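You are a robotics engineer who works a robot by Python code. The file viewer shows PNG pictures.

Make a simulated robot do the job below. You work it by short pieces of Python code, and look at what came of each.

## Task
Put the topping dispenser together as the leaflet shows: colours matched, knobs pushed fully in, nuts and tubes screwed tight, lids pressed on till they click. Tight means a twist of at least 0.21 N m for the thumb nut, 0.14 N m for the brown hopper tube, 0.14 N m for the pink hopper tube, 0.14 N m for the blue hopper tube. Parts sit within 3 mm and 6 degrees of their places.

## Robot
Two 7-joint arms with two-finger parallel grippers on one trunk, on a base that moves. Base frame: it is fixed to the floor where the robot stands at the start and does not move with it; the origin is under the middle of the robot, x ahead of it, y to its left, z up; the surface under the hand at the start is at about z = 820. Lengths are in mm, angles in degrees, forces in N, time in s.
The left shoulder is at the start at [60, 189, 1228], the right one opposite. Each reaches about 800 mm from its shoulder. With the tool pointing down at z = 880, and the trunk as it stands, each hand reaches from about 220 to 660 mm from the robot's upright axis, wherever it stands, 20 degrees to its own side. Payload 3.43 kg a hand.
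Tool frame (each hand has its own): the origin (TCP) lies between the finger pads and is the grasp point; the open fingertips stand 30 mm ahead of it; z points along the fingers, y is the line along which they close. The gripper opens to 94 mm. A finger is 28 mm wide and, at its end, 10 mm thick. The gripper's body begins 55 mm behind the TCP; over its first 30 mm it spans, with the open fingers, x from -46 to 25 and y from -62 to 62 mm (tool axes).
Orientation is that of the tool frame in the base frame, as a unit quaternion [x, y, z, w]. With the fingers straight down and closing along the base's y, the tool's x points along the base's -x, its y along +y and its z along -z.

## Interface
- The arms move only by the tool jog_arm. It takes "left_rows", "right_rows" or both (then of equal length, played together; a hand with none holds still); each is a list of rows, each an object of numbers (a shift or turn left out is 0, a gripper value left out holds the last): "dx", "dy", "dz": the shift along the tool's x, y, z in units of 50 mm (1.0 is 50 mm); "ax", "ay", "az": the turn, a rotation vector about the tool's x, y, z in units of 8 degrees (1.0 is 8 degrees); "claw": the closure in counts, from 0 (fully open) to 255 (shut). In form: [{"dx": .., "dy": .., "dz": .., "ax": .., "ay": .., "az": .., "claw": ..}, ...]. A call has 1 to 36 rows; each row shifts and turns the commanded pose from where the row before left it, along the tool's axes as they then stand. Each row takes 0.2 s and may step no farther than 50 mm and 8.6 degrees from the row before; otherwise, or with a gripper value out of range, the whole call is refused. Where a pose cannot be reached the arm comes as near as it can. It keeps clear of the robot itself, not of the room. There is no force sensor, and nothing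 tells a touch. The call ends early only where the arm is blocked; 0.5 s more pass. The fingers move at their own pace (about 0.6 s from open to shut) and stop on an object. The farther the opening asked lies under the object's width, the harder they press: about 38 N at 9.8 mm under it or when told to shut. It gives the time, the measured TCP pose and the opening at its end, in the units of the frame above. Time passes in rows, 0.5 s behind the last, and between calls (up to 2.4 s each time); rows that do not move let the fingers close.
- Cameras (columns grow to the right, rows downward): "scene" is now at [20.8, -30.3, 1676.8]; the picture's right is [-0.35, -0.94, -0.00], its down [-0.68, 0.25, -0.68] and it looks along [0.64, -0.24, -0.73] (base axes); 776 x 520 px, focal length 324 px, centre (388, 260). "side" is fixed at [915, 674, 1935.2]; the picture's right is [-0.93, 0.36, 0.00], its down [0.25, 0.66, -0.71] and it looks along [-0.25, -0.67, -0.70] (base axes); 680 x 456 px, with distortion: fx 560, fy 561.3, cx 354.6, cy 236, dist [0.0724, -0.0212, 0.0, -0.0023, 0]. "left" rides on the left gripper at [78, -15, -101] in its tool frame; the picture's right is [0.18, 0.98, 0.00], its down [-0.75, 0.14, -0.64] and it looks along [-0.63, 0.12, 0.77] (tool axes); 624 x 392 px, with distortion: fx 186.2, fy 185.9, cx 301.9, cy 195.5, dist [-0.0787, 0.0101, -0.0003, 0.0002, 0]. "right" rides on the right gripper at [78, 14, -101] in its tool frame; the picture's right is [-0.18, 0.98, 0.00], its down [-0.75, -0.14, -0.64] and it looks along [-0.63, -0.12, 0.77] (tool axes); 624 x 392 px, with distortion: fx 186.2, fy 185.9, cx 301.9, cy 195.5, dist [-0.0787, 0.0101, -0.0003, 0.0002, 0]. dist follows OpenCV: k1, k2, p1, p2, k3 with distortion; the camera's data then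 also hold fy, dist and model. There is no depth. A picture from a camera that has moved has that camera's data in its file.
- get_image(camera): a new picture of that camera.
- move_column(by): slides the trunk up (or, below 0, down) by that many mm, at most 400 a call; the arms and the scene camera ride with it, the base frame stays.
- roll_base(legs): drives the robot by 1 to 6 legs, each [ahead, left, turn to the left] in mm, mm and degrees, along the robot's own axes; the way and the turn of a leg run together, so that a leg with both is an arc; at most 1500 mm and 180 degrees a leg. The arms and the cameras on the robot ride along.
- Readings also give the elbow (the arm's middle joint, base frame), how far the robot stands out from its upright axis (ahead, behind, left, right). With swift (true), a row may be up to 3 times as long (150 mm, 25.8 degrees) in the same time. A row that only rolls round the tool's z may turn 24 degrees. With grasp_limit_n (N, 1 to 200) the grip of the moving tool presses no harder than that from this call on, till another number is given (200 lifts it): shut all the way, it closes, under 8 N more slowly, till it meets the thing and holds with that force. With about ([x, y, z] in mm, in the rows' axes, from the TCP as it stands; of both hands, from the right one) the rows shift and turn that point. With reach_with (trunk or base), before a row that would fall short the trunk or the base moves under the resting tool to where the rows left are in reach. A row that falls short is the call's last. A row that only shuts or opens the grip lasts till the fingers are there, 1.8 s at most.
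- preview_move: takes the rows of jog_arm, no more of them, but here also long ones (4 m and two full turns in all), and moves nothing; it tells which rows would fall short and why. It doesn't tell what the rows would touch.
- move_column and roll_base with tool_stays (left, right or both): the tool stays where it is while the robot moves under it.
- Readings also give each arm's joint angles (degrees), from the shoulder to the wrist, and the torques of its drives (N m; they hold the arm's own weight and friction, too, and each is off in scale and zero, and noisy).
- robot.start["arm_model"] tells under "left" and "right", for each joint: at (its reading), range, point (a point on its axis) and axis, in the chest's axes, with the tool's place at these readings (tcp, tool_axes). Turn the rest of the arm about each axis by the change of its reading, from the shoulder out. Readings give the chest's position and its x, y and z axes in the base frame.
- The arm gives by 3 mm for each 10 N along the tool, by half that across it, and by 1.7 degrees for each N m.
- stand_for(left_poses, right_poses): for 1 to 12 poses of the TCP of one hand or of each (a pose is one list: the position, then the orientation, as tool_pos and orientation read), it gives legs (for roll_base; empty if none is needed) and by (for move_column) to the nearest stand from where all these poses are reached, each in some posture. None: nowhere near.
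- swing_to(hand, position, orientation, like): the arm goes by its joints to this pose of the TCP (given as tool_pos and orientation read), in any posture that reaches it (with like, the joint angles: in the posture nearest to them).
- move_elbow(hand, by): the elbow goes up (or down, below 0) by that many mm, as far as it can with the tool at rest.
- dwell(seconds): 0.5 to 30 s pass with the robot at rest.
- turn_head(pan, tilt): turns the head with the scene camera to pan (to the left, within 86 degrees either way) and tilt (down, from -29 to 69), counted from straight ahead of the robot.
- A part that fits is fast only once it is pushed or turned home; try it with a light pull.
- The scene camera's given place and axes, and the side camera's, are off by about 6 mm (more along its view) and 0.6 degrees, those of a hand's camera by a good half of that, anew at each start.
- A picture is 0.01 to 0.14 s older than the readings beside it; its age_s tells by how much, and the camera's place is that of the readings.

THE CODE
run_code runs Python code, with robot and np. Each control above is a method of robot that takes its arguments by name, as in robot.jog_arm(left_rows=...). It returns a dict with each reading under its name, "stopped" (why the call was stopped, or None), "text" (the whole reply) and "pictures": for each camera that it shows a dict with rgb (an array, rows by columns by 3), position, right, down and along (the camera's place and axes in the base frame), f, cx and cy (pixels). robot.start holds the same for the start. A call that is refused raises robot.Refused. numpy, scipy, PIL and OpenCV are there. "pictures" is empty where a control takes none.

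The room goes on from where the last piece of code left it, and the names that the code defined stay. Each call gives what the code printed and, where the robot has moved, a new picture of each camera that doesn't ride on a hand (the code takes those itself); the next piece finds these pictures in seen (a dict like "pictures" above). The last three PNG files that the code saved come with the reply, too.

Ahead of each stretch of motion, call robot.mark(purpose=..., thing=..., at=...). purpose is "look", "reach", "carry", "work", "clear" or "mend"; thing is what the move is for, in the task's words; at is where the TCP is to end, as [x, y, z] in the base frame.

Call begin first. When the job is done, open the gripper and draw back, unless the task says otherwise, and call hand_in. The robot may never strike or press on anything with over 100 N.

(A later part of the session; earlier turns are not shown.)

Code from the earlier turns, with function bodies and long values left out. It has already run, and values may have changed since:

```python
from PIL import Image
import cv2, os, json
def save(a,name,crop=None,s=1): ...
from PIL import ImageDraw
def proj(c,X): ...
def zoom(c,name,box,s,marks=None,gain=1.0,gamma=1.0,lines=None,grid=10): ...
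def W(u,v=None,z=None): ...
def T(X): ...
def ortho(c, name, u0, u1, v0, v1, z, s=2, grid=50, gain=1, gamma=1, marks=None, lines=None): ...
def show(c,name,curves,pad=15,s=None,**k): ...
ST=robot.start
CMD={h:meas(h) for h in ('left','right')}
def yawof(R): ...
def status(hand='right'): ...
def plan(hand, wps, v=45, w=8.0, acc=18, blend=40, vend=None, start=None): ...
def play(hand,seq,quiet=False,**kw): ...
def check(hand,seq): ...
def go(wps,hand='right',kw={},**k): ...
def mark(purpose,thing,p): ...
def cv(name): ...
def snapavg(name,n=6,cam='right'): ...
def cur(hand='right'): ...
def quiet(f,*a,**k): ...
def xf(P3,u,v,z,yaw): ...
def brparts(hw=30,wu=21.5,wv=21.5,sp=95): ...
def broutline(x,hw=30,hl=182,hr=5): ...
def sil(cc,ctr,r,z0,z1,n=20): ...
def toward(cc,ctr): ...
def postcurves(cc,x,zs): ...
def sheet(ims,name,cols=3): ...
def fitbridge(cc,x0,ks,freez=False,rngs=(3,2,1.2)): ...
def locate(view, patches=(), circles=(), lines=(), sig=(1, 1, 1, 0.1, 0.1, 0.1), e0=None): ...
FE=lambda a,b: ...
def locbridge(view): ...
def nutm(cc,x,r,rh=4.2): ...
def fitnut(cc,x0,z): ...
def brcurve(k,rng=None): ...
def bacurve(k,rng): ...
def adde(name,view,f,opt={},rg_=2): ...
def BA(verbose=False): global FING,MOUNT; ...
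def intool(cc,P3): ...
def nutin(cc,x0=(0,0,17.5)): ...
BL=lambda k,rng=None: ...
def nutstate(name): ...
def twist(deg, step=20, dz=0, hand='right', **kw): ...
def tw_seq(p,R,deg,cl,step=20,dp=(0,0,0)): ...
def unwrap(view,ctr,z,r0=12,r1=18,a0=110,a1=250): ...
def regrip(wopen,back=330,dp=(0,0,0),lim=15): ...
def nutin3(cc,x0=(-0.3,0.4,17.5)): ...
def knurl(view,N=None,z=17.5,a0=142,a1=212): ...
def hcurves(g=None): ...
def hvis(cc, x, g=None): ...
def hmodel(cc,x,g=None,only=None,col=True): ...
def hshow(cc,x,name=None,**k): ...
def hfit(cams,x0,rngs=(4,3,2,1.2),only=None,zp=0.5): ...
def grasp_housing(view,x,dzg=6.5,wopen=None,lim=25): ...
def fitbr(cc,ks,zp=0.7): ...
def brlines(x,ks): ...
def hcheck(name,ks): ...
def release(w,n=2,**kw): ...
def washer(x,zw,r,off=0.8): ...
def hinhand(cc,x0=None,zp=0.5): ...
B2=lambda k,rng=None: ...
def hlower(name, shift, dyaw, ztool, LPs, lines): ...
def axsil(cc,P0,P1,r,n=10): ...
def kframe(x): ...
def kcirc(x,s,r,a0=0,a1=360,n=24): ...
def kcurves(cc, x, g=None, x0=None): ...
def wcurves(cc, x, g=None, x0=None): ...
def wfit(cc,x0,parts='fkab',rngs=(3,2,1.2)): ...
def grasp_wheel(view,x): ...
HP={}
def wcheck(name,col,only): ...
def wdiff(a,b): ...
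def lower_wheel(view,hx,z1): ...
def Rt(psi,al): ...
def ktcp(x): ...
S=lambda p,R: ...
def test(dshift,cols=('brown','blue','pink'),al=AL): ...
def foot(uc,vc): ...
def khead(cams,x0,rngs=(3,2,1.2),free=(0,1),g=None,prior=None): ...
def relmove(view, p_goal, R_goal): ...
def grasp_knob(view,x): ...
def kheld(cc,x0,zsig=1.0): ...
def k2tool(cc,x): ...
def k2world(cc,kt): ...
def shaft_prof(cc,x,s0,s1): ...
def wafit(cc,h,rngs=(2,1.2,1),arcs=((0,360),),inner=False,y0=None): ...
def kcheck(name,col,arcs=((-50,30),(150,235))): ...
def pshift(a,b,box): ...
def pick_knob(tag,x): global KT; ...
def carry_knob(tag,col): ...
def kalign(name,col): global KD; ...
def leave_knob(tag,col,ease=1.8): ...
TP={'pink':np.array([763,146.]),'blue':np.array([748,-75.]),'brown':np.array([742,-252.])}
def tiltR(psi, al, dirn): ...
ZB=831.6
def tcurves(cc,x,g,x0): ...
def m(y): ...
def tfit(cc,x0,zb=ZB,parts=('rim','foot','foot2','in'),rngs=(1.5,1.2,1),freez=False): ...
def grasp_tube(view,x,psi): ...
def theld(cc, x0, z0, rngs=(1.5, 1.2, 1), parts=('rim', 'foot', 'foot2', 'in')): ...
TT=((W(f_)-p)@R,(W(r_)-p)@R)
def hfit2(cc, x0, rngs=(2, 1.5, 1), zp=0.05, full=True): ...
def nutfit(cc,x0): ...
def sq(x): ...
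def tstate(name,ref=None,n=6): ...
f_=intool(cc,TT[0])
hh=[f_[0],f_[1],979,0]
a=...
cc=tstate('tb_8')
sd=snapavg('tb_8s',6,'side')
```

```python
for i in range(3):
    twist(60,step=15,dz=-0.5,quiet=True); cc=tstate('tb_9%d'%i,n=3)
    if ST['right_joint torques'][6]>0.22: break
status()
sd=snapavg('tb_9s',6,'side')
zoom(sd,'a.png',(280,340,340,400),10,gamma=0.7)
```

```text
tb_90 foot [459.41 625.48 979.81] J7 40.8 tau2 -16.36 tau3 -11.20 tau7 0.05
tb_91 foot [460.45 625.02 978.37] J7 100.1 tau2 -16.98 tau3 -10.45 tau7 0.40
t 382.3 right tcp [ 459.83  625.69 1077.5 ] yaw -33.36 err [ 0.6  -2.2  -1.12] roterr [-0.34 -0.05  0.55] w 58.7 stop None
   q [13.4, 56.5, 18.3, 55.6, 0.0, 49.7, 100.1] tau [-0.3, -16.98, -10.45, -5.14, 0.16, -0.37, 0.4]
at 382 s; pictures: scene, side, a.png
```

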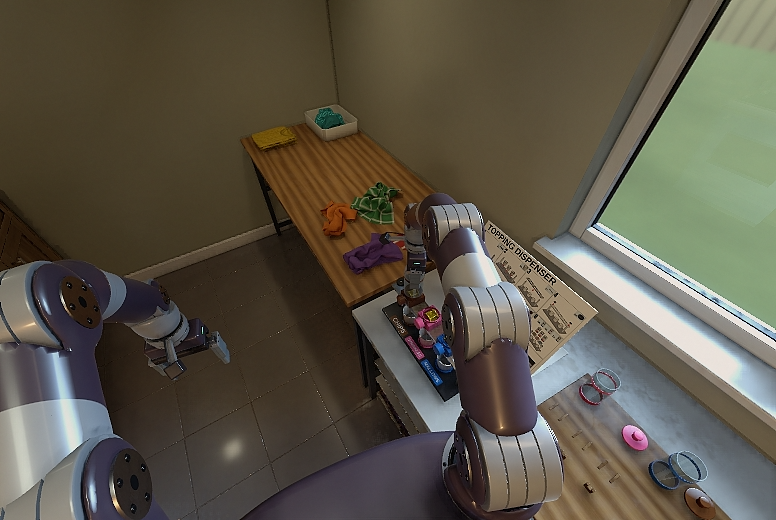

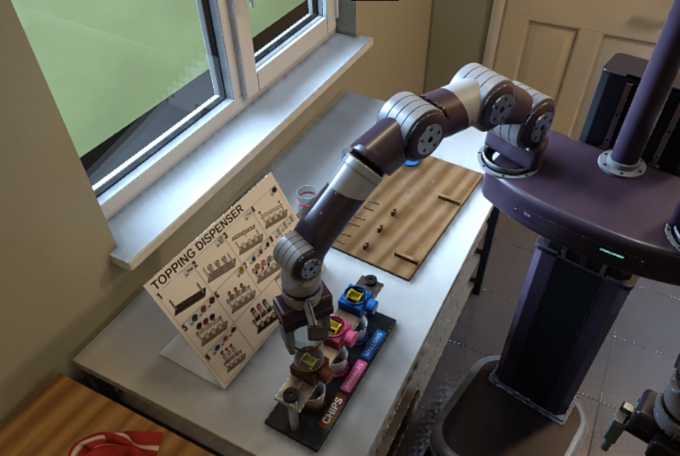

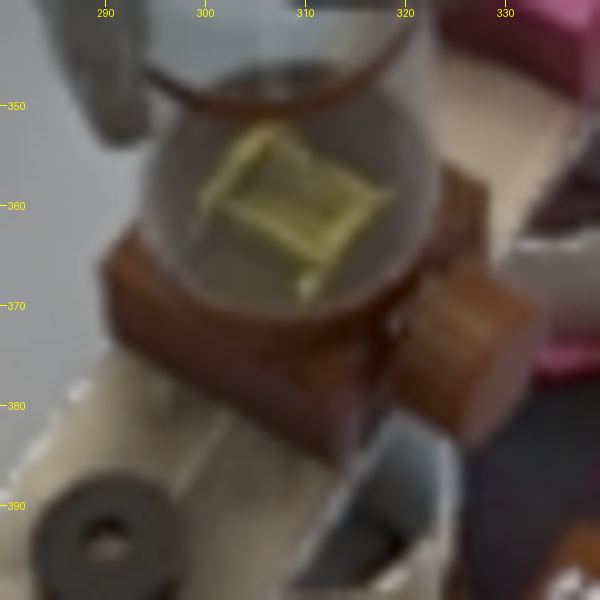

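```python
def leave_tube(col,nxt,psi,mid):
    p0=cur(); mark('clear',col+' hopper tube',p0+[0,0,55])
    release(76)
    u,v_=TP[nxt]; mark('reach',nxt+' hopper tube',(u,v_,932))
    y0=yawof(CMD['right'][1]); 
    seq=plan('right',[(p0+[0,0,58],None,78),(mid,y0+(psi-y0)*0.5,80),((u-15,v_+22,1030),psi,80),((u,v_,988),psi,80)],vend=10,blend=[12,50,30])
    t=check('right',seq); print(len(seq),t)
    if 'every' in t: play('right',seq)
TP['pink']=np.array([762.3,145.]); TP['blue']=np.array([743,-73.9])
leave_tube('brown','pink',70,(570,380,1130))
snapavg('tp_h',8); cc=cv('tp_h'); print(T(cc['tool'][0]))
xt,cs=tfit(cc,TP['pink'],parts=('rim',),rngs=(4,3,2,1.2)); xt,cs=tfit(cc,xt); tfit(cc,xt,freez=True)
sd=snapavg('tb_dones',6,'side')
sheet([show(cc,None,cs,pad=10,gamma=0.7,s=6),zoom(sd,None,(275,300,355,400),7,gamma=0.7)],'a.png')
```

```text
19 every row is in reach
t 388.5 right tcp [763.97 142.88 987.6 ] yaw 70.19 err [ 1.67 -2.12 -0.4 ] roterr [-0.08  0.31  0.19] w 79.1 stop None
   q [80.2, 66.7, 20.6, 51.4, -0.1, 41.4, -70.1] tau [-0.36, -16.64, -9.53, -4.41, -0.07, -0.13, 0.08]
[763.7  143.15 987.77]
fit [761.54 144.82 831.6 ] n 60 rms 0.16 med 0.09
fit [761.49 144.77 831.6 ] n 98 rms 0.40 med 0.14
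fit [761.4  144.63 831.93] n 97 rms 0.36 med 0.15
at 389 s; pictures: scene, side, a.png
```

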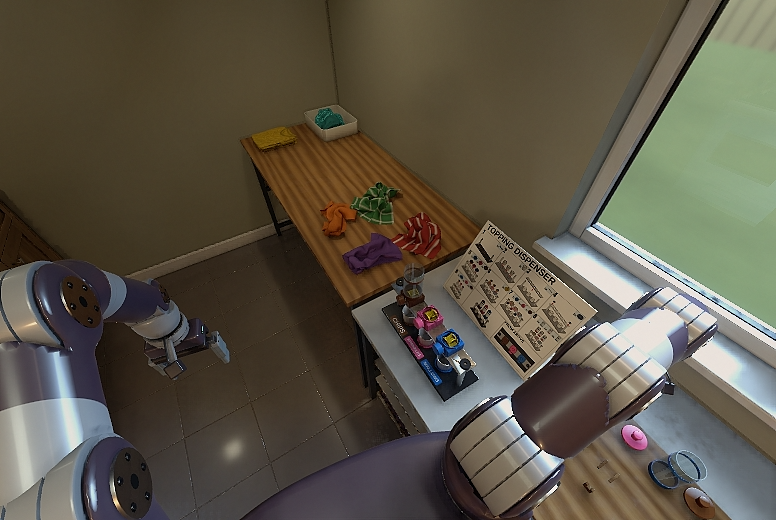

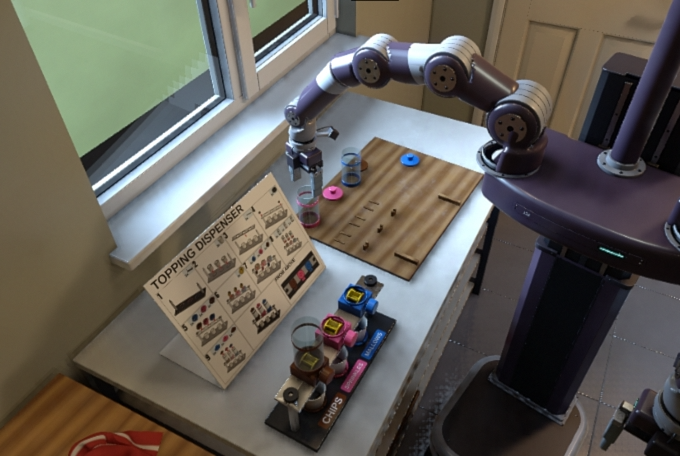

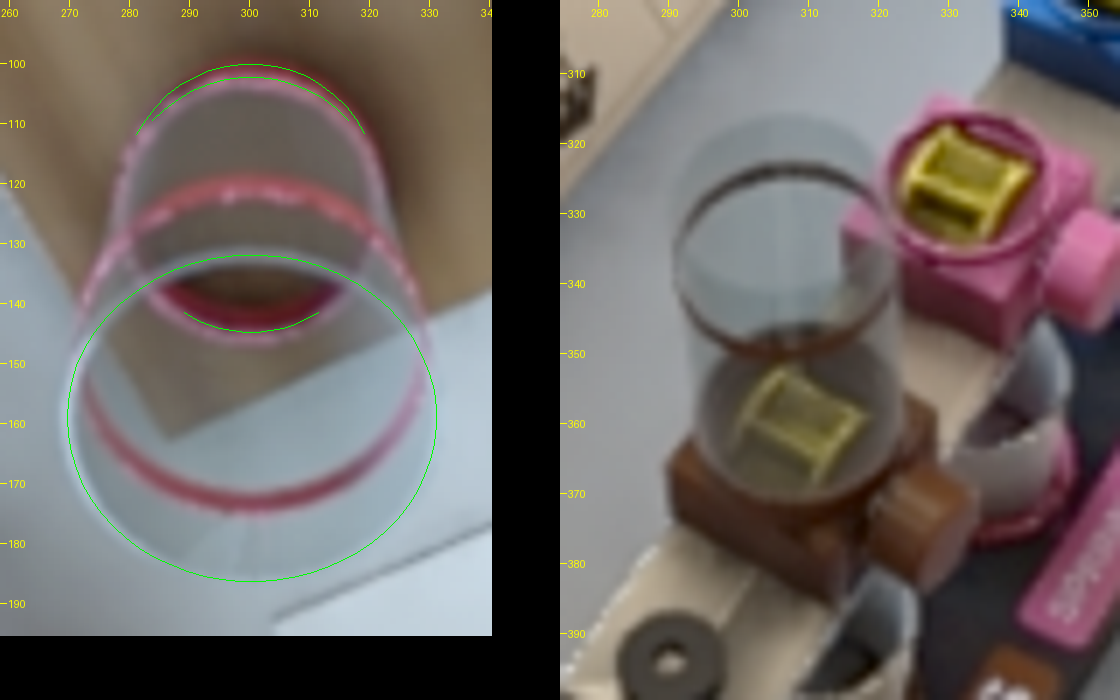

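```python
def pick_tube(tag,xt,psi):
    global TT
    grasp_tube(tag+'_h',xt,psi)
    snapavg(tag+'_g',8); cc=cv(tag+'_g'); p,R=cc['tool']; print(T(p))
    f_,r_,cs=theld(cc,xt,ZB); TT=((W(f_)-p)@R,(W(r_)-p)@R); print(TT)
    return show(cc,None,cs,pad=10,gamma=0.7,s=5)
def carry_tube(tag,col,psi0,psi1,mid):
    h=HP[col]+[1.1,0,0,0]; mark('carry',col+' hopper tube',(h[0],h[1],1085)); p0=cur()
    tgt=np.array([h[0]-0.5,h[1]+2.0,1099.])
    seq=plan('right',[(p0+[-3,0,100],psi0+10),(mid,psi0+(psi1-psi0)*0.6),(tgt+[4,-25,24],psi1),(tgt,psi1)],vend=7,blend=[50,60,14])
    t=check('right',seq); print(len(seq),t)
    if 'every' not in t: return
    play('right',seq); return talign(tag+'_1',h)
def talign(name,h):
    global HX
    snapavg(name,10); cc=cv(name); f_=intool(cc,TT[0])
    HX,cs=hfit2(cc,h,full=False); print('foot',f_,'housing',HX,'d',HX[:2]-f_[:2])
    f2,_,_=theld(cc,f_,f_[2],parts=('foot2','in')); print((W(f2)-cc['tool'][0])@cc['tool'][1])
    hh=np.r_[HX[:3],0]
    return ortho(cc,None,415,505,h[1]-45,h[1]+45,979,s=8,grid=10,gain=1.3,gamma=0.8,marks=list(sq(HX)[:4])+list(xf([(27.9,0,0),(0,27.9,0),(0,-27.9,0),(-27.9,0,0)],*HX)))
im=pick_tube('tp',xt,70)
if abs(ST['right_gripper_width']-58.8)<1:
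    a=carry_tube('tp','pink',70,222,(590,330,1125))
    if a: sheet([im,a],'a.png')
```

```text
every row is in reach
t 391.6 right tcp [761.48 143.98 932.  ] yaw 70.08 err [ 1.39 -2.64  0.27] roterr [-0.3   0.22  0.17] w 58.5 stop None
   q [80.0, 76.3, 19.3, 45.3, -0.2, 39.0, -69.8] tau [0.21, -16.19, -9.53, -4.73, -0.04, -0.3, 0.04]
[761.   144.2  931.98]
fit [761.08 143.81 760.11 144.08 832.29] n 79 rms 0.36 med 0.19
(array([-0.03,  0.12, 99.69]), array([  0.46,   0.75, -10.24]))
25 every row is in reach
t 397.2 right tcp [ 458.99  530.63 1099.9 ] yaw -137.90 err [-0.07 -1.23  0.9 ] roterr [0.08 0.24 0.1 ] w 58.6 stop None
   q [18.4, 34.8, 30.3, 79.0, 0.4, 35.9, -160.8] tau [-0.33, -13.4, -9.55, -4.48, -0.06, -0.14, 0.07]
fit [459.26 528.91 979.24   1.24] n 52 rms 0.52 med 0.51
foot [ 458.43  530.61 1000.45] housing [459.26 528.91 979.24   1.24] d [ 0.83 -1.7 ]
fit [ 457.06  531.27  458.43  530.61 1000.45] n 29 rms 0.25 med 0.19
[-0.6  -1.29 99.7 ]
at 397 s; pictures: scene, side, a.png
```

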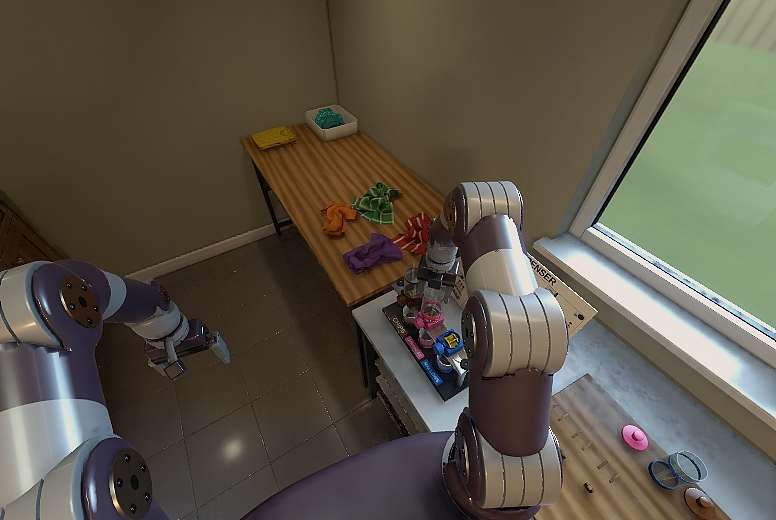

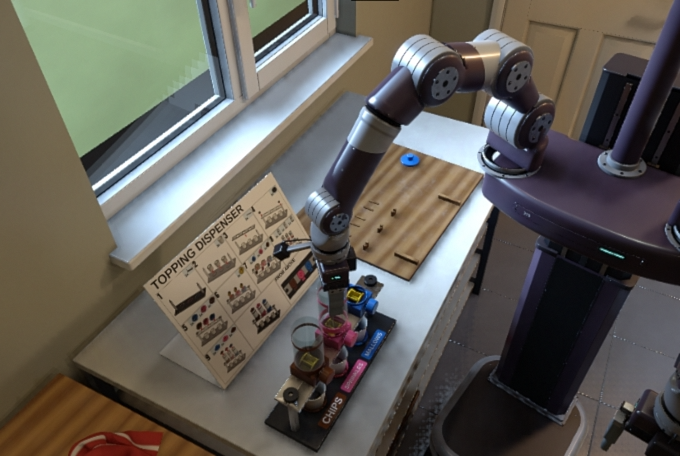

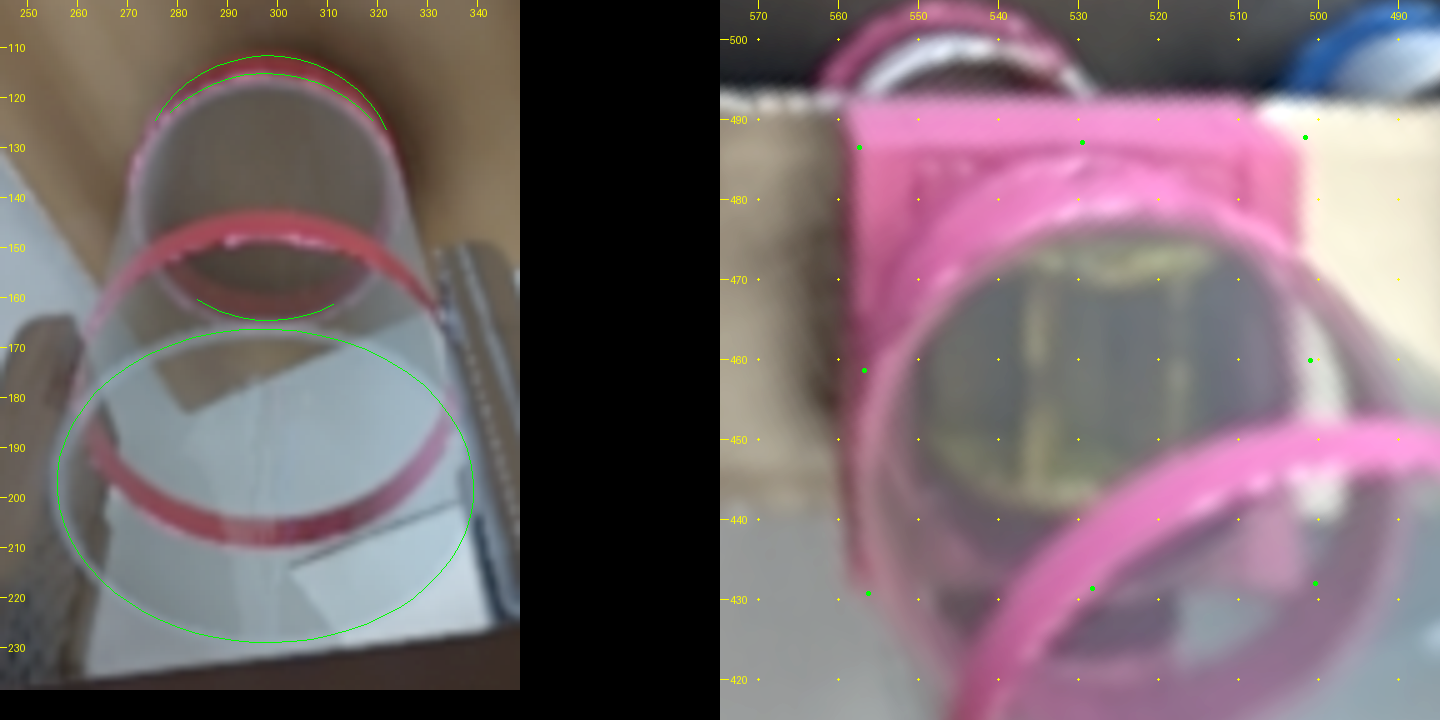

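```python
def footview(name,g=1.3):
    cc=cv(name); f_=intool(cc,TT[0]); 
    # band top plane, drawn in the tool's own frame so that views can be compared
    p,R=cc['tool']; s=8; xs=40-(np.arange(80*s)+.5)/s; ys=-40+(np.arange(80*s)+.5)/s; yy,xx=np.meshgrid(ys,xs)
    P=p+np.stack([xx,yy,np.full_like(xx,TT[0][2]-12.3)],-1)@R.T; uv=proj(cc,P).astype(np.float32)
    a=cv2.remap(cc['rgb'],uv[...,0],uv[...,1],cv2.INTER_CUBIC); im=Image.fromarray(np.clip(255*(np.clip(a*g,0,255)/255.)**0.8,0,255).astype(np.uint8)); d=ImageDraw.Draw(im)
    for an in range(0,360,15):
        for r in (27.4,29.5):
            x_,y_=TT[0][0]+r*np.cos(np.radians(an)),TT[0][1]+r*np.sin(np.radians(an)); X,Y=(y_+40)*s-.5,(40-x_)*s-.5; d.ellipse([X-1,Y-1,X+1,Y+1],fill=(0,255,0))
    return im
sheet([footview('tp_g'),footview('tp_1',1.0)],'a.png')
```

```text
at 397 s; pictures: a.png
```

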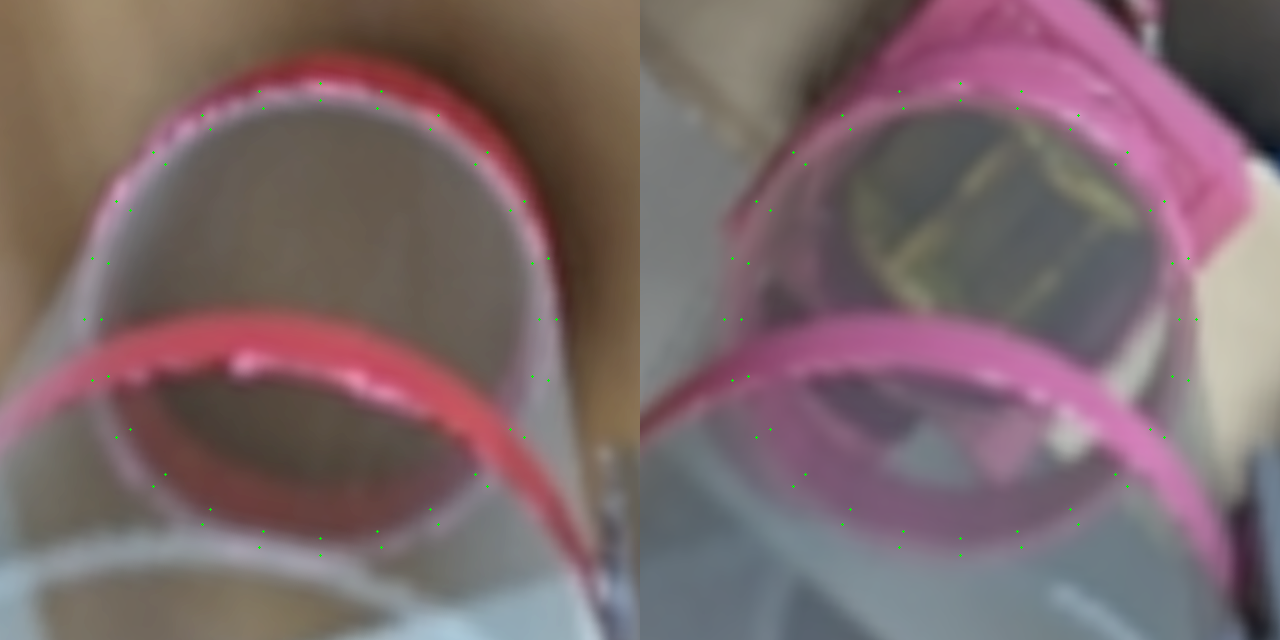

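```python
def hview(cc,h,g=1.3):
    f_=intool(cc,TT[0]); hh=[f_[0],f_[1],979,0]
    return ortho(cc,None,405,505,h[1]-45,h[1]+45,979,s=7,grid=10,gain=g,gamma=0.8,marks=list(sq(hh)[:4])+list(xf([(27.9,0,0),(0,27.9,0),(0,-27.9,0),(-27.9,0,0)],*hh)))
p0=cur(); go([(p0+[0.5,-0.5,-8],None),(p0+[0.5,-0.5,-16.8],None)],v=5,acc=4,blend=2,vend=1.5)
cc=tstate('tp_2'); sd=snapavg('tp_2s',6,'side')
sheet([hview(cc,HP['pink'],1.0),zoom(sd,None,(300,295,370,365),9,gamma=0.7)],'a.png')
```

```text
t 398.6 right tcp [ 460.42  530.45 1085.6 ] yaw -138.01 err [ 0.86 -0.92  3.4 ] roterr [ 0.   -0.   -0.01] w 58.5 stop None
   q [18.4, 36.7, 30.8, 78.1, 0.1, 34.3, -160.5] tau [-0.44, -11.74, -8.15, -3.85, -0.13, -0.24, 0.09]
tp_2 foot [459.97 529.57 985.86] J7 -160.5 tau2 -11.74 tau3 -8.15 tau7 0.09
at 399 s; pictures: scene, side, a.png
```

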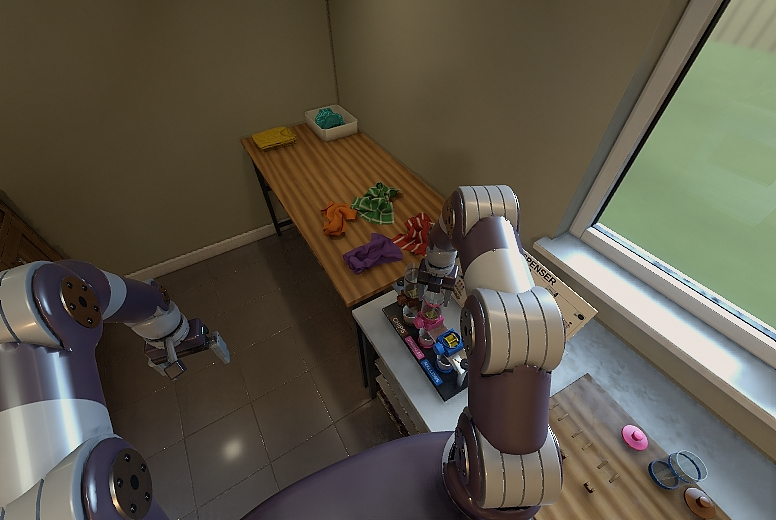

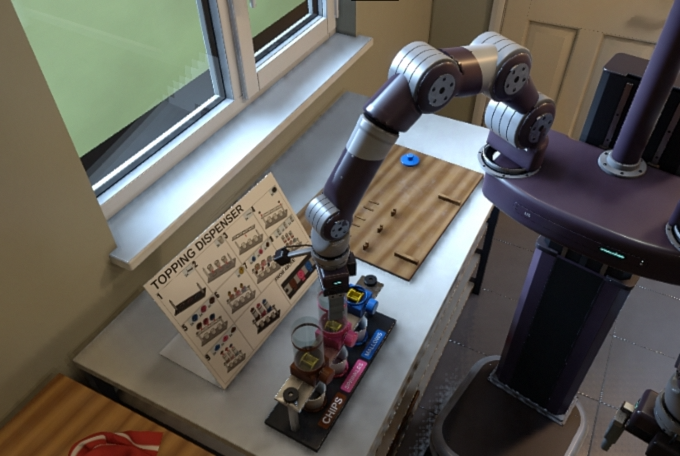

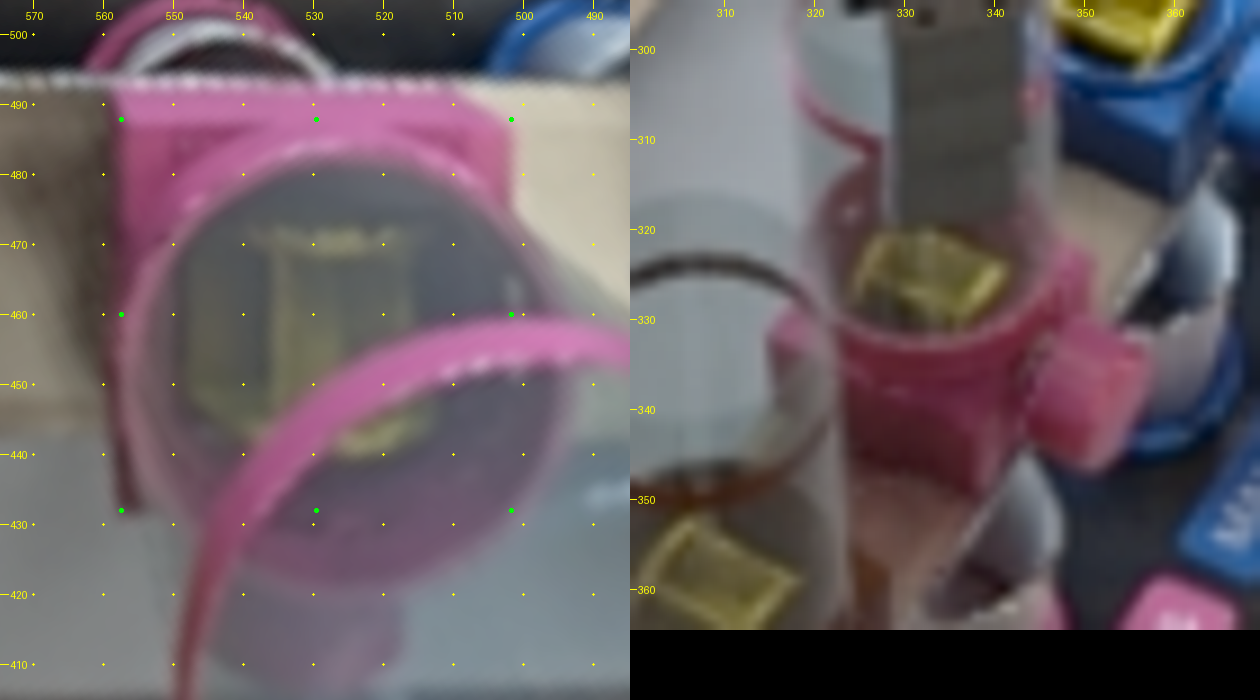

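```python
mark('work','pink hopper tube',(459.5,530,1079))
twist(324,step=20,dz=-2.7,quiet=True); cc=tstate('tp_3'); status()
sd=snapavg('tp_3s',6,'side')
sheet([hview(cc,HP['pink'],1.0),zoom(sd,None,(300,295,370,365),9,gamma=0.7)],'a.png')
```

```text
tp_3 foot [460.14 530.14 982.27] J7 163.2 tau2 -12.30 tau3 -8.63 tau7 0.11
t 402.5 right tcp [ 460.46  530.81 1081.9 ] yaw -102.08 err [ 0.91 -0.56  2.4 ] roterr [ 0.15  0.31 -0.08] w 58.5 stop None
   q [18.6, 37.4, 30.5, 78.1, 0.6, 34.0, 163.2] tau [0.51, -12.3, -8.63, -3.95, -0.15, -0.12, 0.11]
at 402 s; pictures: scene, side, a.png
```

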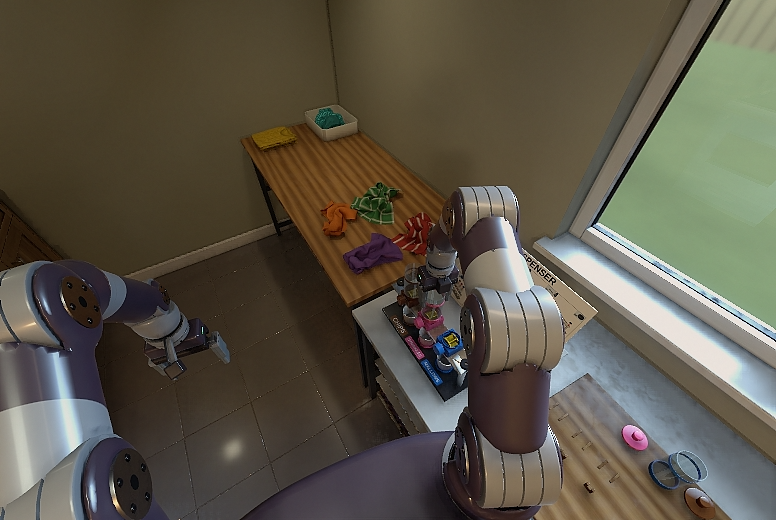

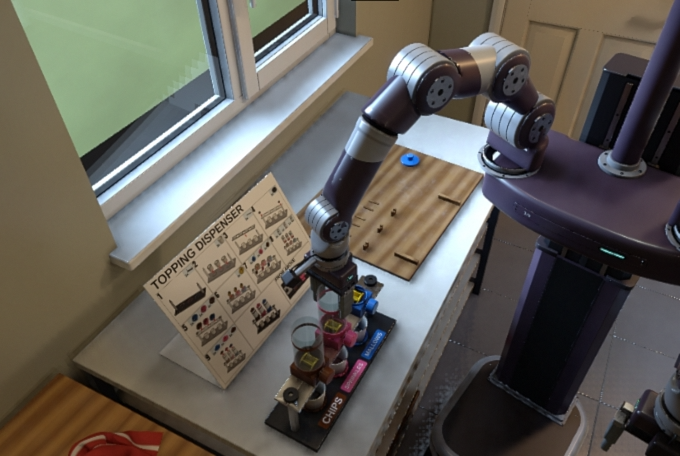

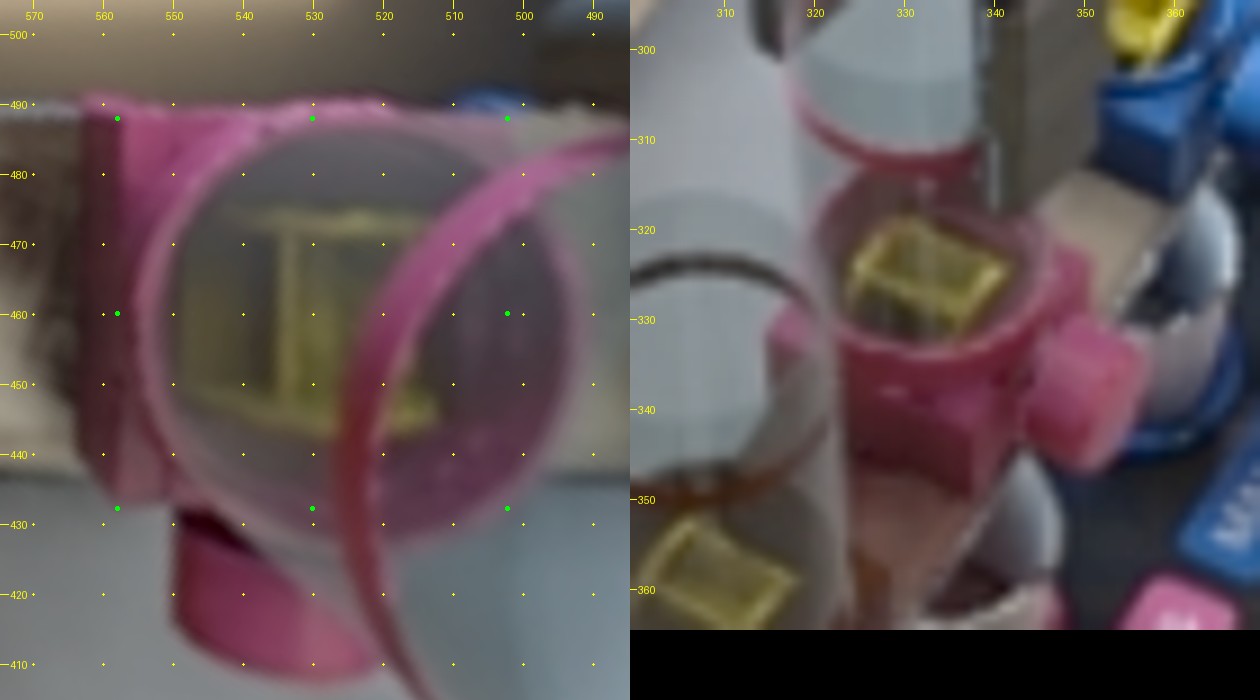

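```python
def finish_tube(tag,up=0.9):
    regrip(70,back=322,dp=(0,0,up),lim=10)
    twist(200,step=20,dz=-2.3,quiet=True); cc=tstate(tag+'_4',n=2)
    for i in range(3):
        if ST['right_joint torques'][6]>0.32: break
        twist(40,step=14,dz=-0.4,quiet=True); cc=tstate(tag+'_5%d'%i,n=2)
    status(); return cc
cc=finish_tube('tp')
sd=snapavg('tp_5s',6,'side')
sheet([hview(cc,HP['pink'],1.0),zoom(sd,None,(300,295,370,365),9,gamma=0.7)],'a.png')
```

```text
t 407.4 right tcp [ 460.42  530.45 1081.5 ] yaw -139.96 err [ 0.86 -0.92  1.1 ] roterr [-0.16  0.33  0.04] w 58.6 stop None
   q [18.5, 37.4, 30.6, 78.1, 0.5, 34.1, -158.7] tau [-0.27, -13.32, -9.6, -4.5, -0.06, -0.11, 0.09]
tp_4 foot [458.04 529.26 979.14] J7 41.5 tau2 -13.37 tau3 -8.36 tau7 0.10
tp_50 foot [459.71 529.16 978.63] J7 80.9 tau2 -12.29 tau3 -8.72 tau7 0.34
t 411.3 right tcp [ 459.71  529.48 1077.5 ] yaw -19.39 err [ 0.15 -1.89 -0.2 ] roterr [-0.28  0.16  0.61] w 58.1 stop None
   q [18.5, 37.9, 30.4, 78.1, 0.1, 33.8, 80.9] tau [1.2, -12.29, -8.72, -4.05, 0.0, -0.23, 0.34]
at 411 s; pictures: scene, side, a.png
```

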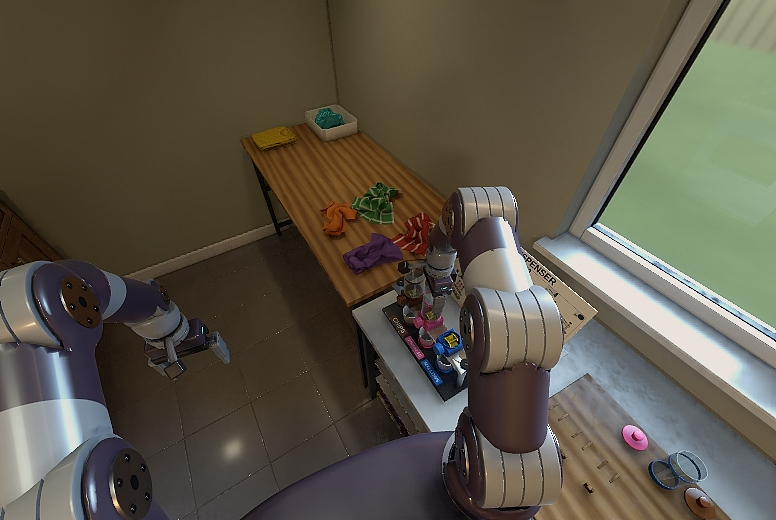

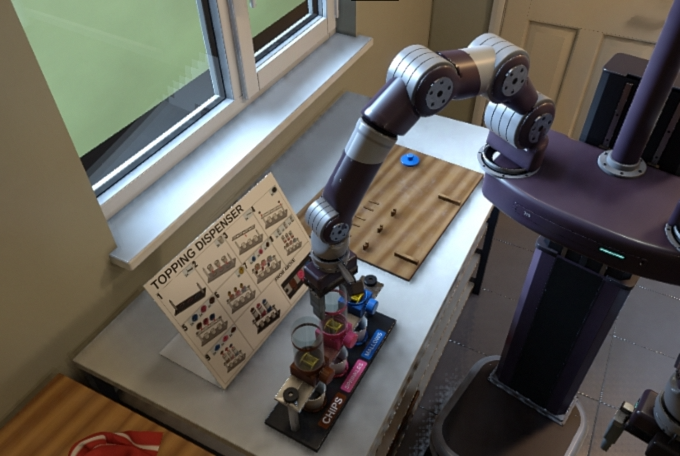

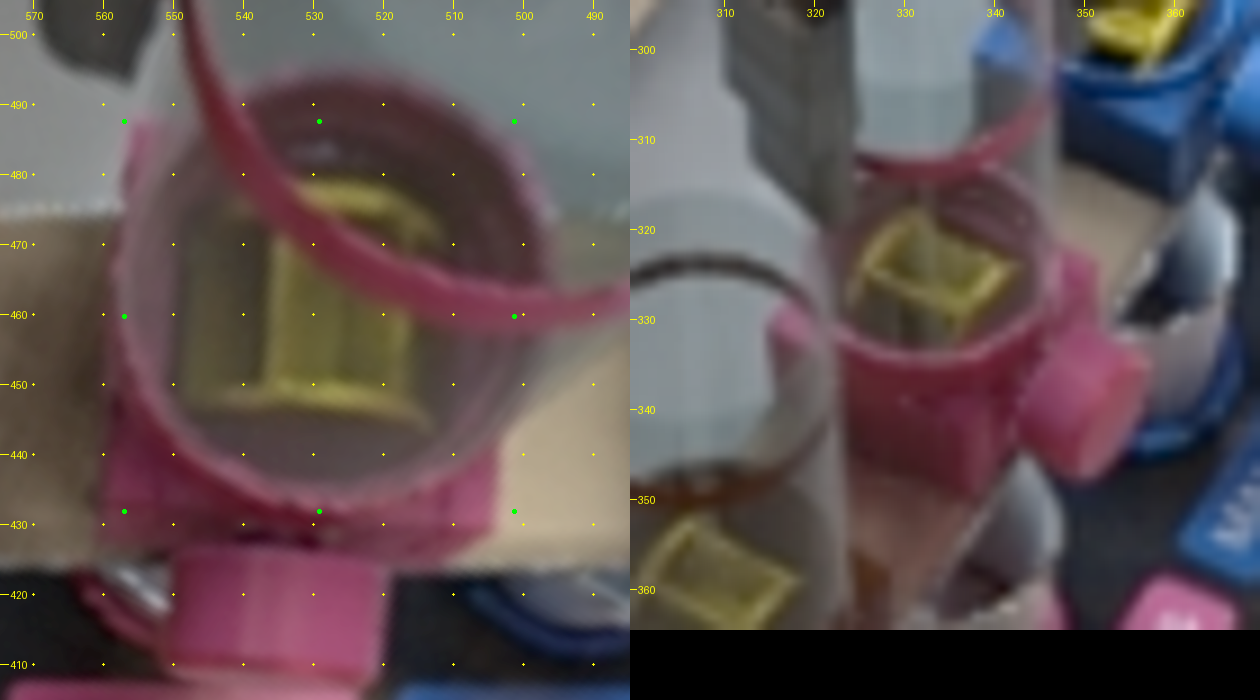

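```python
snapavg('tp_5',10); cc=cv('tp_5')
a=ortho(cc,None,400,500,480,680,979,s=6,grid=10,gain=1.5,gamma=0.8)
c2=cv('tb_91'); b=ortho(c2,None,400,500,575,680,979,s=6,grid=10,gain=1.8,gamma=0.8)
a.save('a.png'); b.save('b.png'); save(cc,'c.png',s=2)
```

```text
at 411 s; pictures: a.png, b.png, c.png
```

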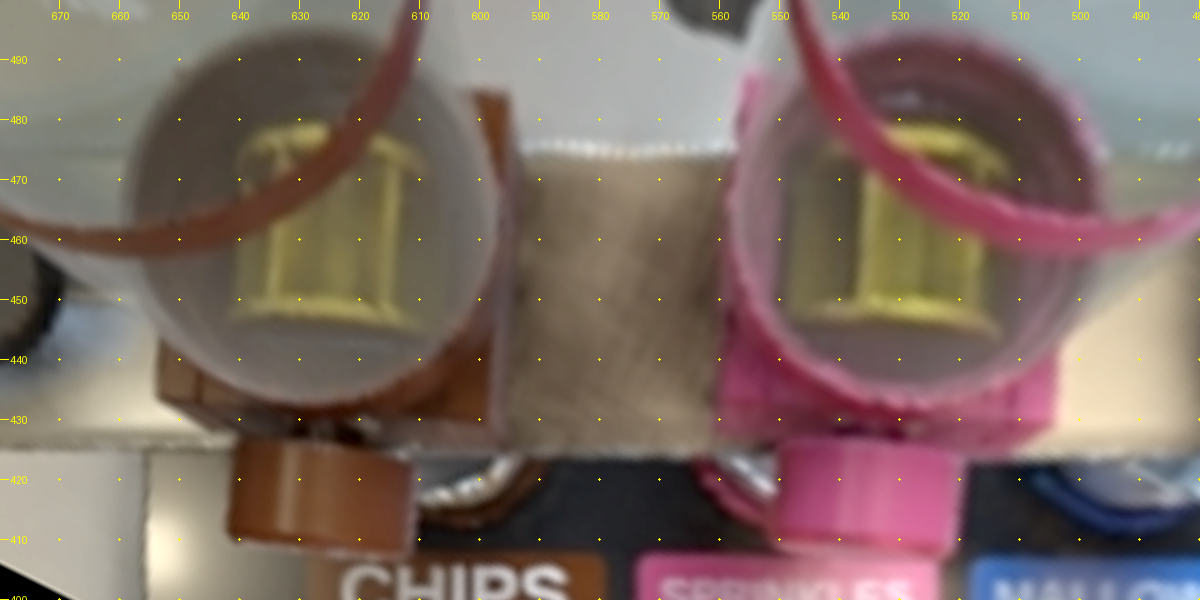

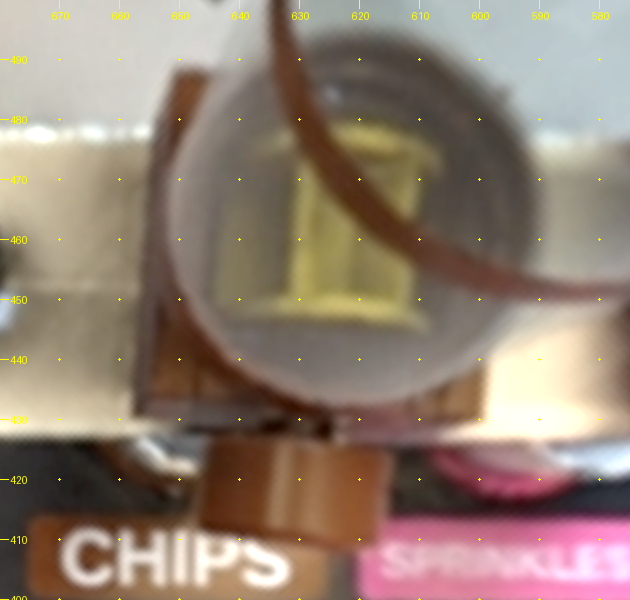

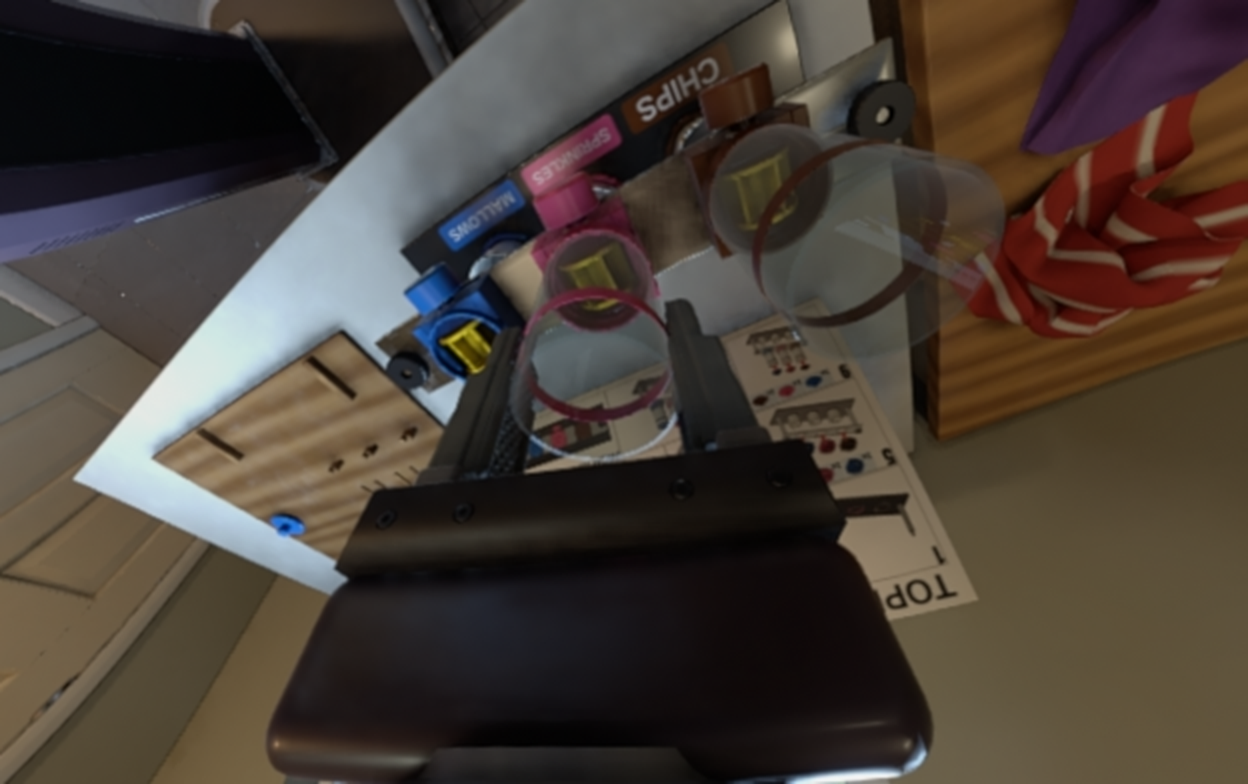

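```python
twist(-4.2,step=2.1,dz=0.5)
cc=tstate('tp_6',n=8)
ortho(cc,'a.png',400,500,480,680,979,s=6,grid=10,gain=1.5,gamma=0.8)
```

```text
t 412.1 right tcp [ 461.18  527.81 1078.9 ] yaw -15.83 err [ 1.62 -3.56  0.7 ] roterr [-0.35  0.37 -0.03] w 58.1 stop None
   q [18.6, 37.9, 30.3, 78.0, 0.3, 34.0, 77.2] tau [-0.82, -13.34, -9.54, -4.32, -0.05, -0.03, 0.04]
tp_6 foot [460.72 527.45 979.59] J7 77.2 tau2 -13.34 tau3 -9.54 tau7 0.04
at 412 s; pictures: scene, side, a.png
```

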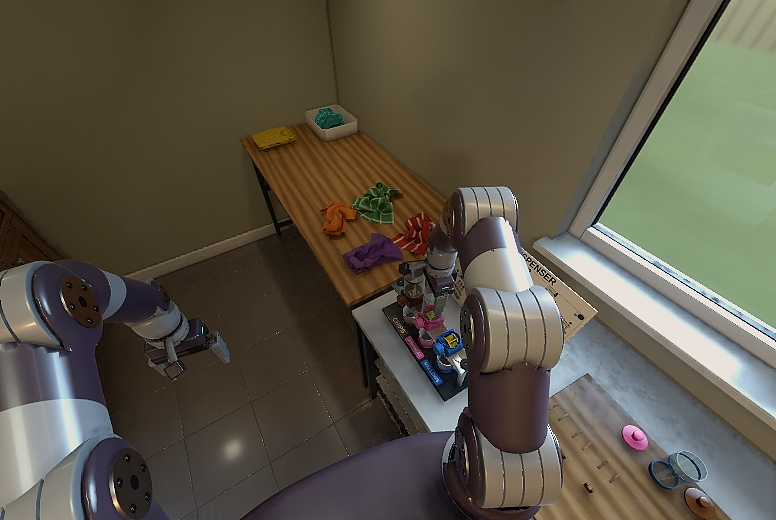

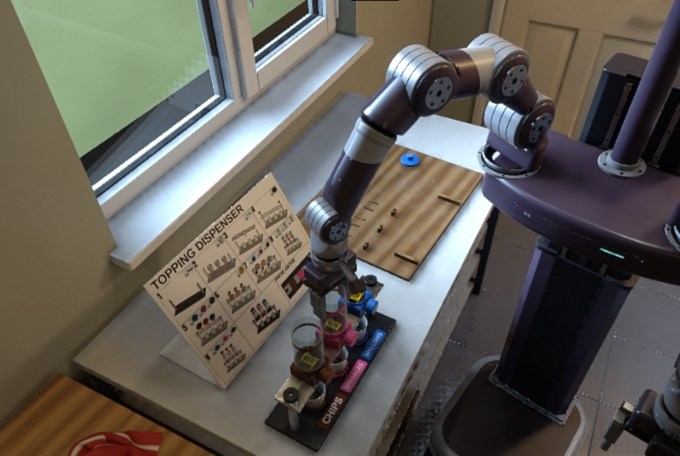

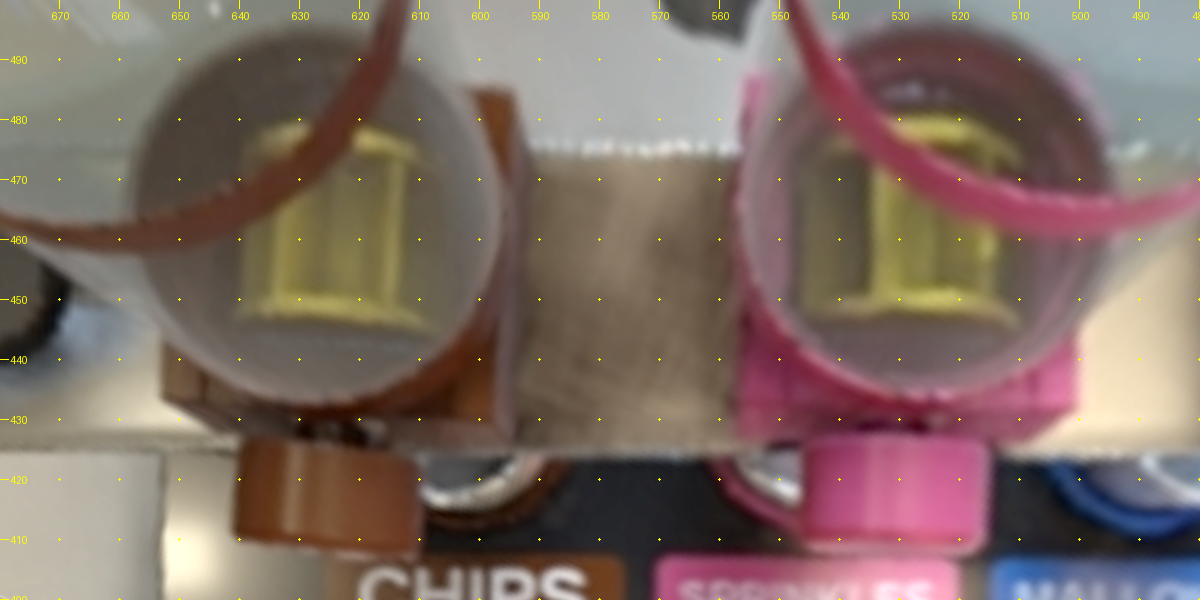

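```python
leave_tube('pink','blue',62,(590,250,1125))
snapavg('tl_h',8); cc=cv('tl_h'); print(T(cc['tool'][0]))
xt,cs=tfit(cc,TP['blue'],parts=('rim',),rngs=(4,3,2,1.2)); xt,cs=tfit(cc,xt); tfit(cc,xt,freez=True)
sd=snapavg('tp_dones',6,'side')
sheet([show(cc,None,cs,pad=10,gamma=0.7,s=6),zoom(sd,None,(275,270,385,400),5,gamma=0.7)],'a.png'); save(cc,'b.png',s=2)
```

```text
21 every row is in reach
t 418.2 right tcp [742.22 -76.81 986.9 ] yaw 62.19 err [-0.78 -2.91 -1.1 ] roterr [-0.28  0.19  0.19] w 79.5 stop None
   q [104.3, 74.2, 14.6, 43.3, -0.4, 47.9, -86.0] tau [-0.72, -16.93, -9.98, -4.88, -0.07, -0.11, 0.1]
[743.15 -77.09 988.14]
fit [742.66 -73.19 831.6 ] n 63 rms 0.12 med 0.10
fit [742.65 -73.22 831.6 ] n 93 rms 0.19 med 0.10
fit [742.8  -73.06 831.13] n 94 rms 0.23 med 0.10
at 418 s; pictures: scene, side, a.png, b.png
```

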